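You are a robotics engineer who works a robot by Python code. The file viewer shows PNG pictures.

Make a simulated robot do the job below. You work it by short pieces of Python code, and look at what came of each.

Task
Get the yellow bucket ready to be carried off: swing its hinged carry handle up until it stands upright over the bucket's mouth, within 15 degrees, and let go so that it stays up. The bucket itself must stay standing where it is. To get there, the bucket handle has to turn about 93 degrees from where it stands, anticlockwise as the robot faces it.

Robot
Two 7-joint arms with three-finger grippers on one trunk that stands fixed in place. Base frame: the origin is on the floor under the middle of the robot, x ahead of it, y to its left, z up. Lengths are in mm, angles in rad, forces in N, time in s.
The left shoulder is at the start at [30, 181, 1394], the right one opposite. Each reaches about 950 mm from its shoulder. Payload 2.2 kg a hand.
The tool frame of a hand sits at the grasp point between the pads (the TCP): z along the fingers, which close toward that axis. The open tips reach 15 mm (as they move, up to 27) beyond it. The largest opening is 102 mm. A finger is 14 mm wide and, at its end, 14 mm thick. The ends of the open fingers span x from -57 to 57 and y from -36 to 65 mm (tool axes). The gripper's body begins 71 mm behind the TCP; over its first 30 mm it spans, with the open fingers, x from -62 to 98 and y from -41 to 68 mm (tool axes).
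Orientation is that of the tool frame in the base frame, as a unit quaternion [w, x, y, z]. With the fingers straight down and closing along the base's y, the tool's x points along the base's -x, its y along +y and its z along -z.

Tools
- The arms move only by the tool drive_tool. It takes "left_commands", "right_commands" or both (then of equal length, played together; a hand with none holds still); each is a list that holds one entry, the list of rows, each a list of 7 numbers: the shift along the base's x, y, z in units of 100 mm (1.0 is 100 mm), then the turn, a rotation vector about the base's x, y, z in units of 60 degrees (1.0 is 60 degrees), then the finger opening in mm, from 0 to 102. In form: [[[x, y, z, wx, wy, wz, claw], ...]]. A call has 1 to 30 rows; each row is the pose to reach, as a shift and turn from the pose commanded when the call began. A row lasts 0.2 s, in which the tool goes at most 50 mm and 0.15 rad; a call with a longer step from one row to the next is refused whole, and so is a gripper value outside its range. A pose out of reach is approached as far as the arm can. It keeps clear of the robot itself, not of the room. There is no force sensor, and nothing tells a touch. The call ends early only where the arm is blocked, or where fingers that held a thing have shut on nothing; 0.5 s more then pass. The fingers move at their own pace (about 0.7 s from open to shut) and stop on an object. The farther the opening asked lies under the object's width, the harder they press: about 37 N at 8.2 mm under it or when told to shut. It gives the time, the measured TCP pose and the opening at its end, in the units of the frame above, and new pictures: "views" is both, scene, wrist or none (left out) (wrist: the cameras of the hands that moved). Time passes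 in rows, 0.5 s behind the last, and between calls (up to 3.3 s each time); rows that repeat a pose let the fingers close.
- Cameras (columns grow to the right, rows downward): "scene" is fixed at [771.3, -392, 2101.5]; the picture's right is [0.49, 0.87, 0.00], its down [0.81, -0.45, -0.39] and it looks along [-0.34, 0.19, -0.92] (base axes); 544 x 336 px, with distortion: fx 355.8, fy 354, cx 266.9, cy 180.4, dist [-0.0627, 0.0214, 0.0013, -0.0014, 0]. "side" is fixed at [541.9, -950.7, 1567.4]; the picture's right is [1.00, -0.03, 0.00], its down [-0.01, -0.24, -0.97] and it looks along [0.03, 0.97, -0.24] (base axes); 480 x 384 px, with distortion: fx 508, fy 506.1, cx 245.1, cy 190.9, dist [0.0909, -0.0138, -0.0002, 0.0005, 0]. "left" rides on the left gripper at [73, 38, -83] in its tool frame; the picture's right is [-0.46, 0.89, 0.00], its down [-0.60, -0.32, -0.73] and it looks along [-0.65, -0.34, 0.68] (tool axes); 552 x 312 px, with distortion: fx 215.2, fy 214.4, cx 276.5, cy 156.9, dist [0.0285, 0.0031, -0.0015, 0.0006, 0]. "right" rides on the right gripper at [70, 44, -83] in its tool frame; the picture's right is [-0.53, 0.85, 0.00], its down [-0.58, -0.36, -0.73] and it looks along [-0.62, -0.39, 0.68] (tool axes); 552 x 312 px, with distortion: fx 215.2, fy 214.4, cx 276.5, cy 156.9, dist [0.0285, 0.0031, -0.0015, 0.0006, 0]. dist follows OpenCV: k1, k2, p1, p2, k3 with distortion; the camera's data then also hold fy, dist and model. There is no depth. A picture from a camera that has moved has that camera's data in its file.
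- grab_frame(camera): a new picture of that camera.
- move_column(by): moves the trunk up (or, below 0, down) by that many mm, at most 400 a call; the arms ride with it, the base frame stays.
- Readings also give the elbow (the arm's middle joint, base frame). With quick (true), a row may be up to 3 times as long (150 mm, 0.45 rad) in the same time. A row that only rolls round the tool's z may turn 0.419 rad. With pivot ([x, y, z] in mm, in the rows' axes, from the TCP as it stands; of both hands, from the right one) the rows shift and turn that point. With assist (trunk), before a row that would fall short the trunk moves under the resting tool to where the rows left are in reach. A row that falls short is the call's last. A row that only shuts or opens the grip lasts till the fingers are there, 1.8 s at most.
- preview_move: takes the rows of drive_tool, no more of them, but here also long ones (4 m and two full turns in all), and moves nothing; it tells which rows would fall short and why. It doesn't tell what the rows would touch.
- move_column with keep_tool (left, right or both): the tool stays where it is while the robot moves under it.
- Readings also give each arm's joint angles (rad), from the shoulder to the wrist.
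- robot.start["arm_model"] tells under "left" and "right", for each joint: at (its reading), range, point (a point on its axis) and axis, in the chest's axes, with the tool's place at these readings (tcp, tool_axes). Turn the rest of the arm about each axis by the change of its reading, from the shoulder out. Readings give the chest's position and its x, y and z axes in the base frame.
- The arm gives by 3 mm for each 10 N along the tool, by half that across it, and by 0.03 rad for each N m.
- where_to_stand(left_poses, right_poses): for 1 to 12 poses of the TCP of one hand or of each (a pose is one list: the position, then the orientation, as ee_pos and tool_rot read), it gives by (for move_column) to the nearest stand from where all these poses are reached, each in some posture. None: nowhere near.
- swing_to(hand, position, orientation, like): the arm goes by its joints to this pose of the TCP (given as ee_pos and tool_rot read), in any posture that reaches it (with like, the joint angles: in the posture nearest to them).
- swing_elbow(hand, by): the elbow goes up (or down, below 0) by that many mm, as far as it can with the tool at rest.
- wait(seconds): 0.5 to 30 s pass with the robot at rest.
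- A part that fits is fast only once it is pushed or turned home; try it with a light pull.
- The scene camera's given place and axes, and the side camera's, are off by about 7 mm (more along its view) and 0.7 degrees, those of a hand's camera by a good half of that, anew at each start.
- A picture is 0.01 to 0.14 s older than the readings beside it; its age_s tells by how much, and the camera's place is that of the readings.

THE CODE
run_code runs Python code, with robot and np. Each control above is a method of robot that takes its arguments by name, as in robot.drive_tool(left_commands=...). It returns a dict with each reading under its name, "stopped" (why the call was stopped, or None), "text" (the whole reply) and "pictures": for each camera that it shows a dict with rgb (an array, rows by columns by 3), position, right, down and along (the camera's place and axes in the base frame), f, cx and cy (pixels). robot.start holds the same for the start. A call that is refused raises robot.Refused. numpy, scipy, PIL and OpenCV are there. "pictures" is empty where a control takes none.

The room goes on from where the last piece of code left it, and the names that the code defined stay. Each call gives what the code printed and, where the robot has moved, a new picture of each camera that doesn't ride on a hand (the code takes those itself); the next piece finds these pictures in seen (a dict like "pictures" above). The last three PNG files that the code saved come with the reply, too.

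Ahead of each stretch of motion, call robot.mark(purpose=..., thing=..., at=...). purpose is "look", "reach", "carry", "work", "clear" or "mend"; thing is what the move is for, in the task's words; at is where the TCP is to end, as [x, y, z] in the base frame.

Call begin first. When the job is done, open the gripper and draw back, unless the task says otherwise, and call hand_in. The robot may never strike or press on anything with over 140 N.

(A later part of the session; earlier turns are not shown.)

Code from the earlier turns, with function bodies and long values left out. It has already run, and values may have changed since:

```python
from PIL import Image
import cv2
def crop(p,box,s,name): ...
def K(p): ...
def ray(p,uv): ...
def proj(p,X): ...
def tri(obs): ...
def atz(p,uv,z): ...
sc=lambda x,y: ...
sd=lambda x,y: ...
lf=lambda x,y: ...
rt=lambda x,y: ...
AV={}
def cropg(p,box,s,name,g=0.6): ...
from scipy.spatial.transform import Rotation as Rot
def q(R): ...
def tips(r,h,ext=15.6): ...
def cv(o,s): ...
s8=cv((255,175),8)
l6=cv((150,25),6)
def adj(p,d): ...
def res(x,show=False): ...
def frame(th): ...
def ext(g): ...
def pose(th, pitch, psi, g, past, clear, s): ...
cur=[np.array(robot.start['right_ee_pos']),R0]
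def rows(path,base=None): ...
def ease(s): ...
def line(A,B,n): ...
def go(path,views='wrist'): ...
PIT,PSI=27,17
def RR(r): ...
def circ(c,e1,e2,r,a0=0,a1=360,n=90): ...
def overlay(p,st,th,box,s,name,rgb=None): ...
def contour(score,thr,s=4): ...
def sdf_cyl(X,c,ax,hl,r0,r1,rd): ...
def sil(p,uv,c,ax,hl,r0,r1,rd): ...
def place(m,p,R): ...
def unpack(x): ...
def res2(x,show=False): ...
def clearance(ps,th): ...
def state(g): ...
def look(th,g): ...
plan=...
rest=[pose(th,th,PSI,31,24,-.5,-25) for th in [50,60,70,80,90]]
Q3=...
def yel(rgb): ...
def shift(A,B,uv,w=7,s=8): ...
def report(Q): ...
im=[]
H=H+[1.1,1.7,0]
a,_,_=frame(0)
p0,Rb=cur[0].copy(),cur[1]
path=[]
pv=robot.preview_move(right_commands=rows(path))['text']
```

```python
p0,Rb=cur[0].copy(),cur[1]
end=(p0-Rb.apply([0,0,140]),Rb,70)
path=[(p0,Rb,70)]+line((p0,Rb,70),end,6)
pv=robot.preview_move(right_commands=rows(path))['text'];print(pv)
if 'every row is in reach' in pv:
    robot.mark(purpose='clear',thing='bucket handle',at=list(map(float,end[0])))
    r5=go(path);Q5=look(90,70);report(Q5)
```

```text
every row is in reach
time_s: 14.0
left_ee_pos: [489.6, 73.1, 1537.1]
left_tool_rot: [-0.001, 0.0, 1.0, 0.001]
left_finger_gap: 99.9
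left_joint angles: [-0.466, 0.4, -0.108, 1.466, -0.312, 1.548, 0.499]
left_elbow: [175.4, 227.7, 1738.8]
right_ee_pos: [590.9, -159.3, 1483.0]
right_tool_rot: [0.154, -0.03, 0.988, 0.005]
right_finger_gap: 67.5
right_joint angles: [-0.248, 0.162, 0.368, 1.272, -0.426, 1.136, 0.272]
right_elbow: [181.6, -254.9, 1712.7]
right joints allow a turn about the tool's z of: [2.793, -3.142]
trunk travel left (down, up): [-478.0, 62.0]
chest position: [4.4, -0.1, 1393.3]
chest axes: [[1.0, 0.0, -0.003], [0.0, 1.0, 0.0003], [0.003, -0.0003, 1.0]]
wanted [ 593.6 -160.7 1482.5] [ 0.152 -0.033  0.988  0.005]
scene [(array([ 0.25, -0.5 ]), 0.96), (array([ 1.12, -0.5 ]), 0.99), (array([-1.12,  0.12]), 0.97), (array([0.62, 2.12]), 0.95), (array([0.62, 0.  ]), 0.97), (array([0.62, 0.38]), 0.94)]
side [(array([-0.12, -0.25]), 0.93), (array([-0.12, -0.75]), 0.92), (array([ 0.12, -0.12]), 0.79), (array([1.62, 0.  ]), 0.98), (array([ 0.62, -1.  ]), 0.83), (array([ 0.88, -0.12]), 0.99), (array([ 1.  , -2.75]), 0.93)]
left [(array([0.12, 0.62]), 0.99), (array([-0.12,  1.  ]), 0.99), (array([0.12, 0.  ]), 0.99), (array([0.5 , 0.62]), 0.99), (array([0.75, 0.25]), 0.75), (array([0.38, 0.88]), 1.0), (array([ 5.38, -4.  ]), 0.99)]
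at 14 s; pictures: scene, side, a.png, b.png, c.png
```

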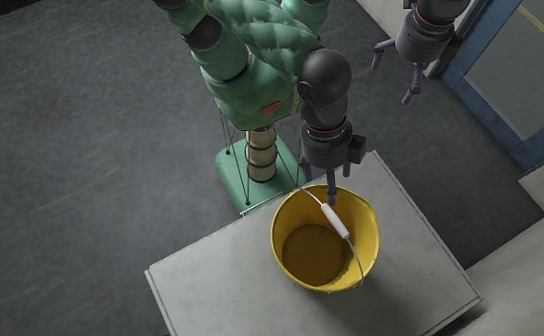

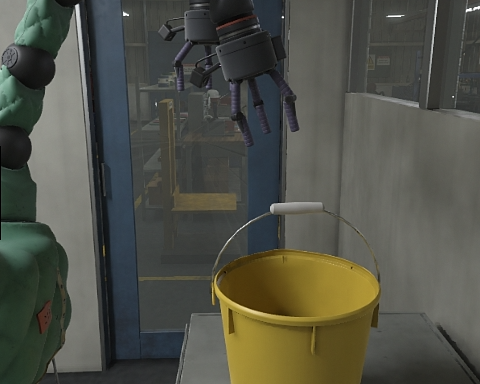

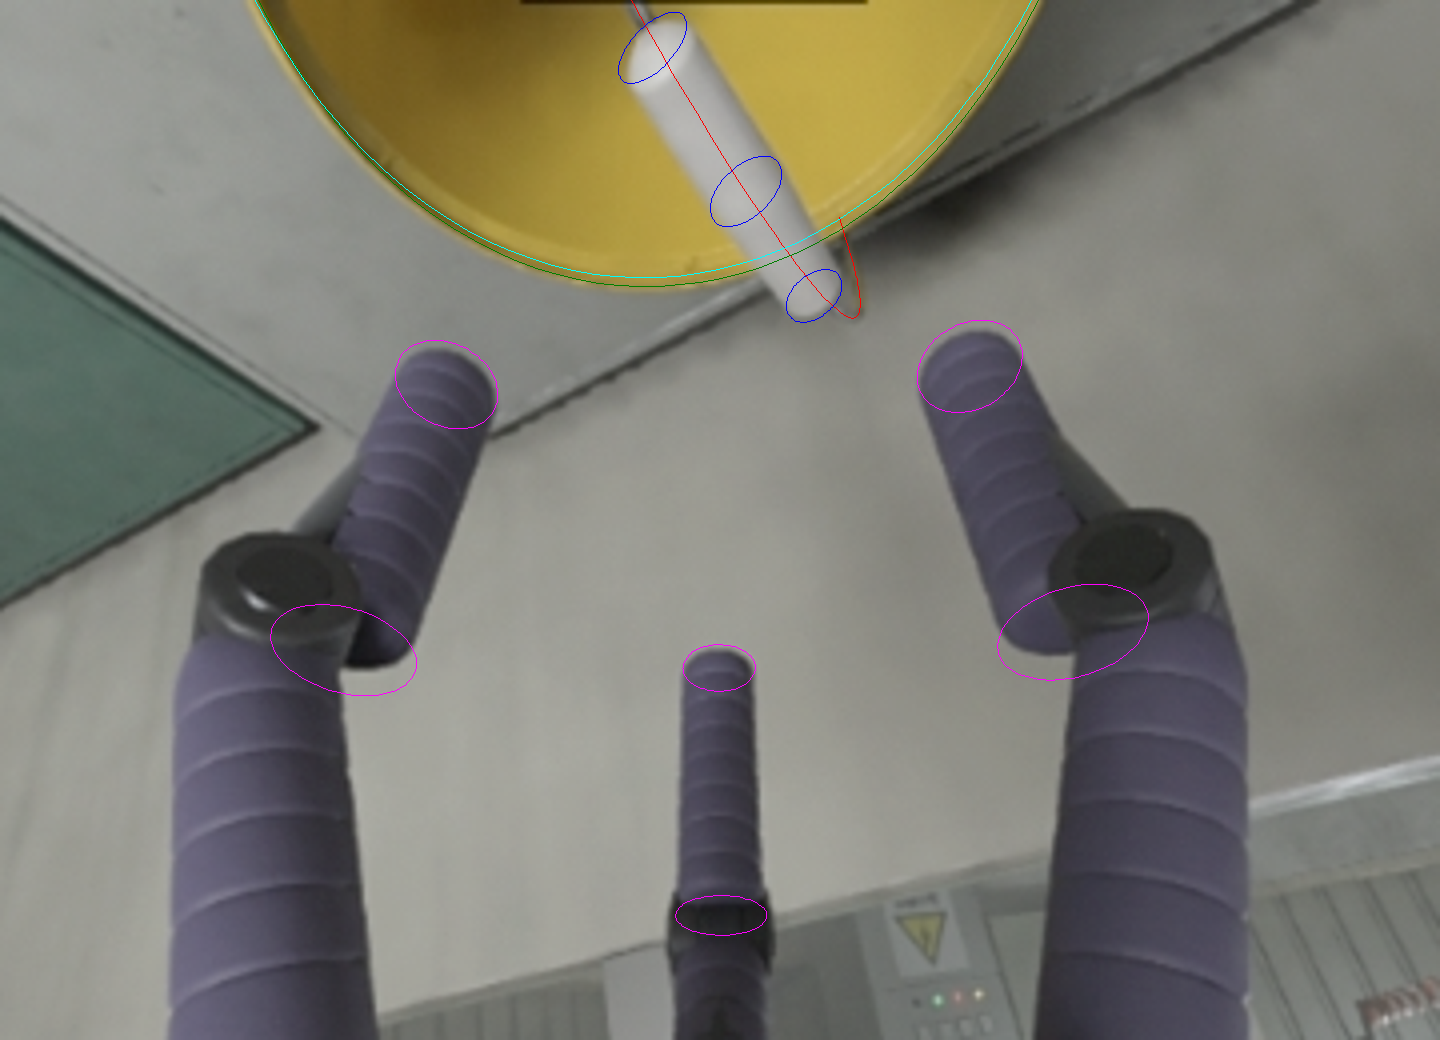

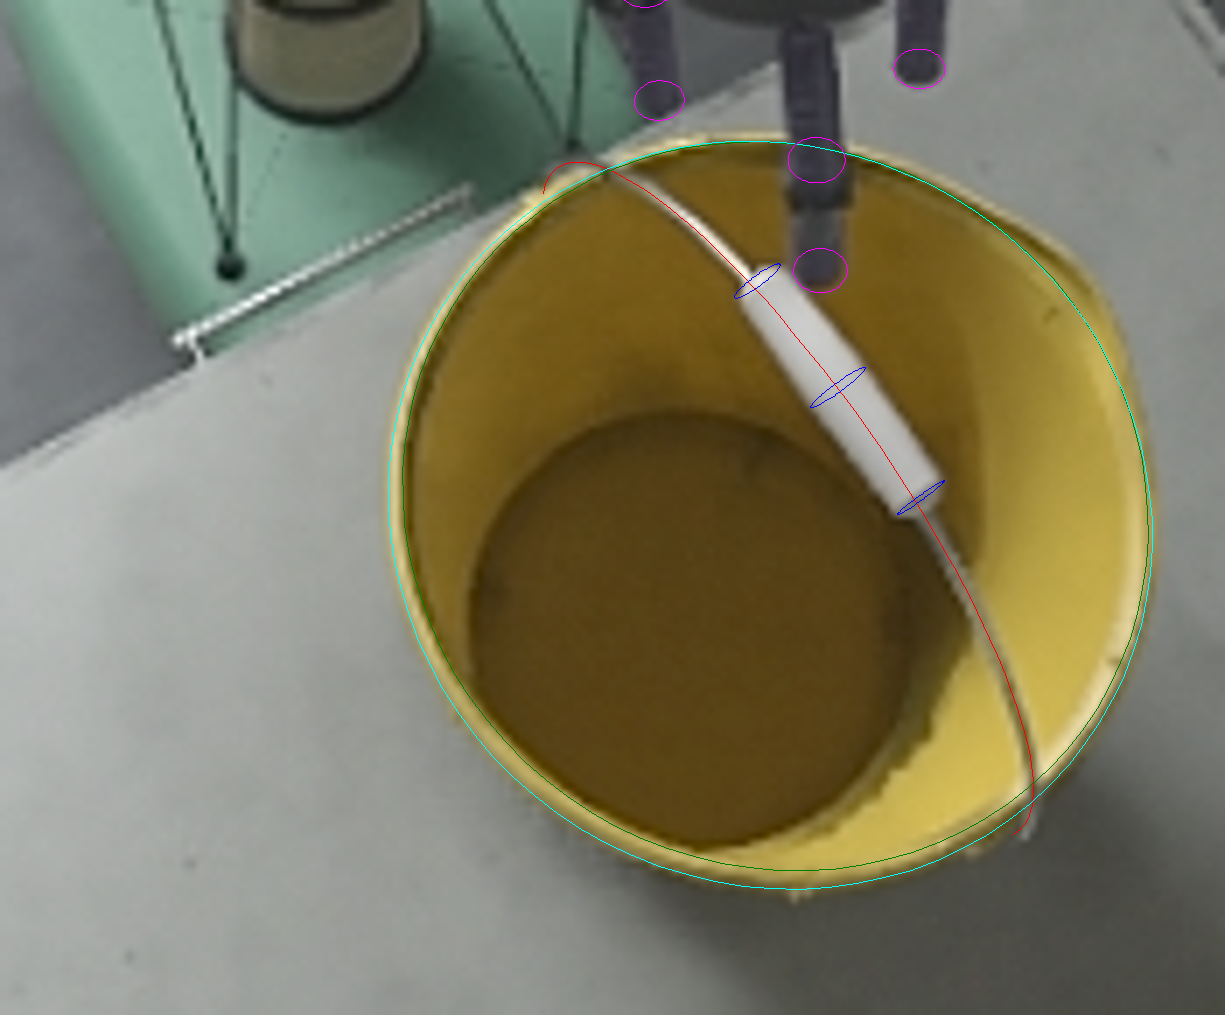

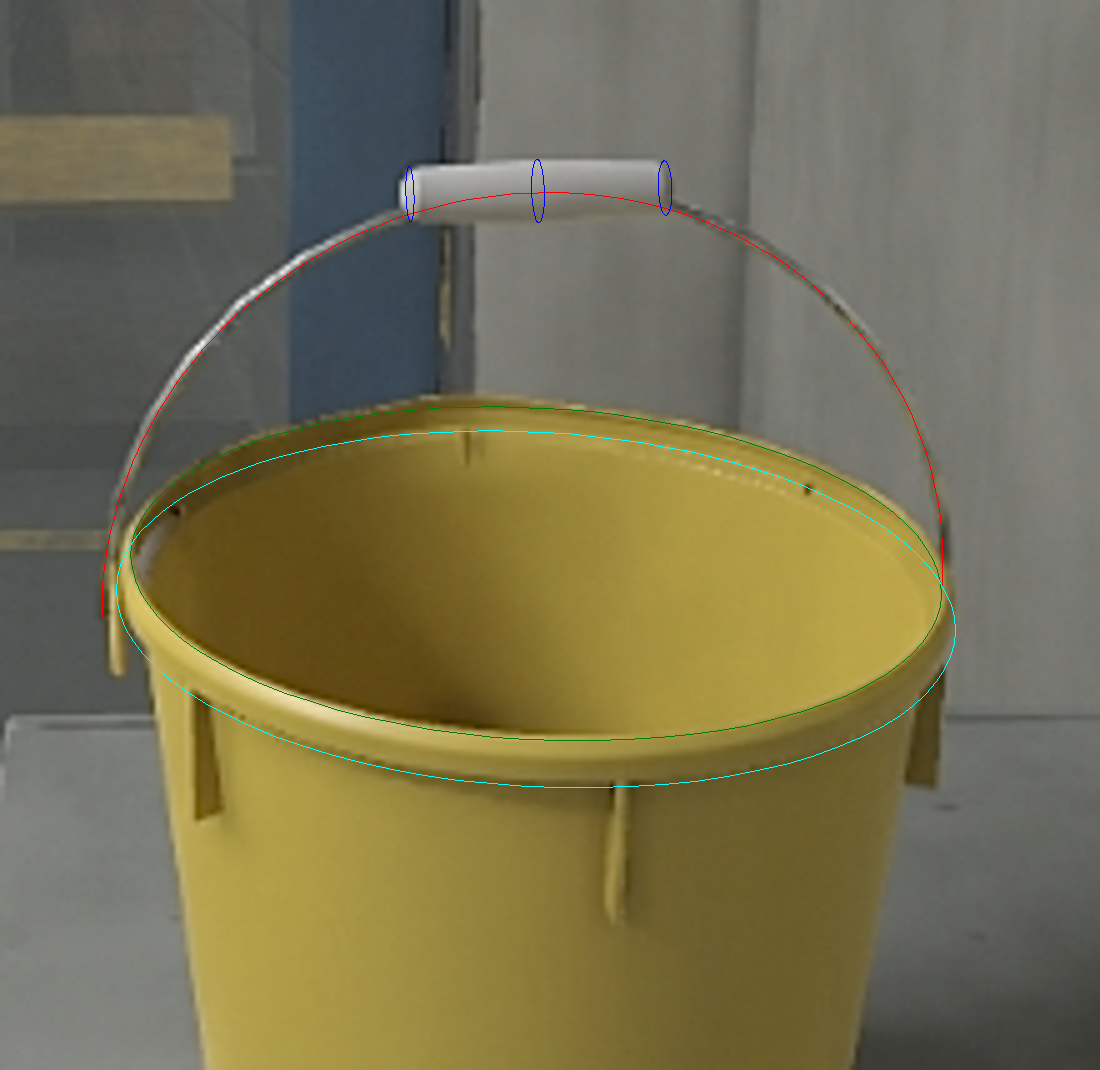

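Request:
hand_in()

```text
Handed in.
```

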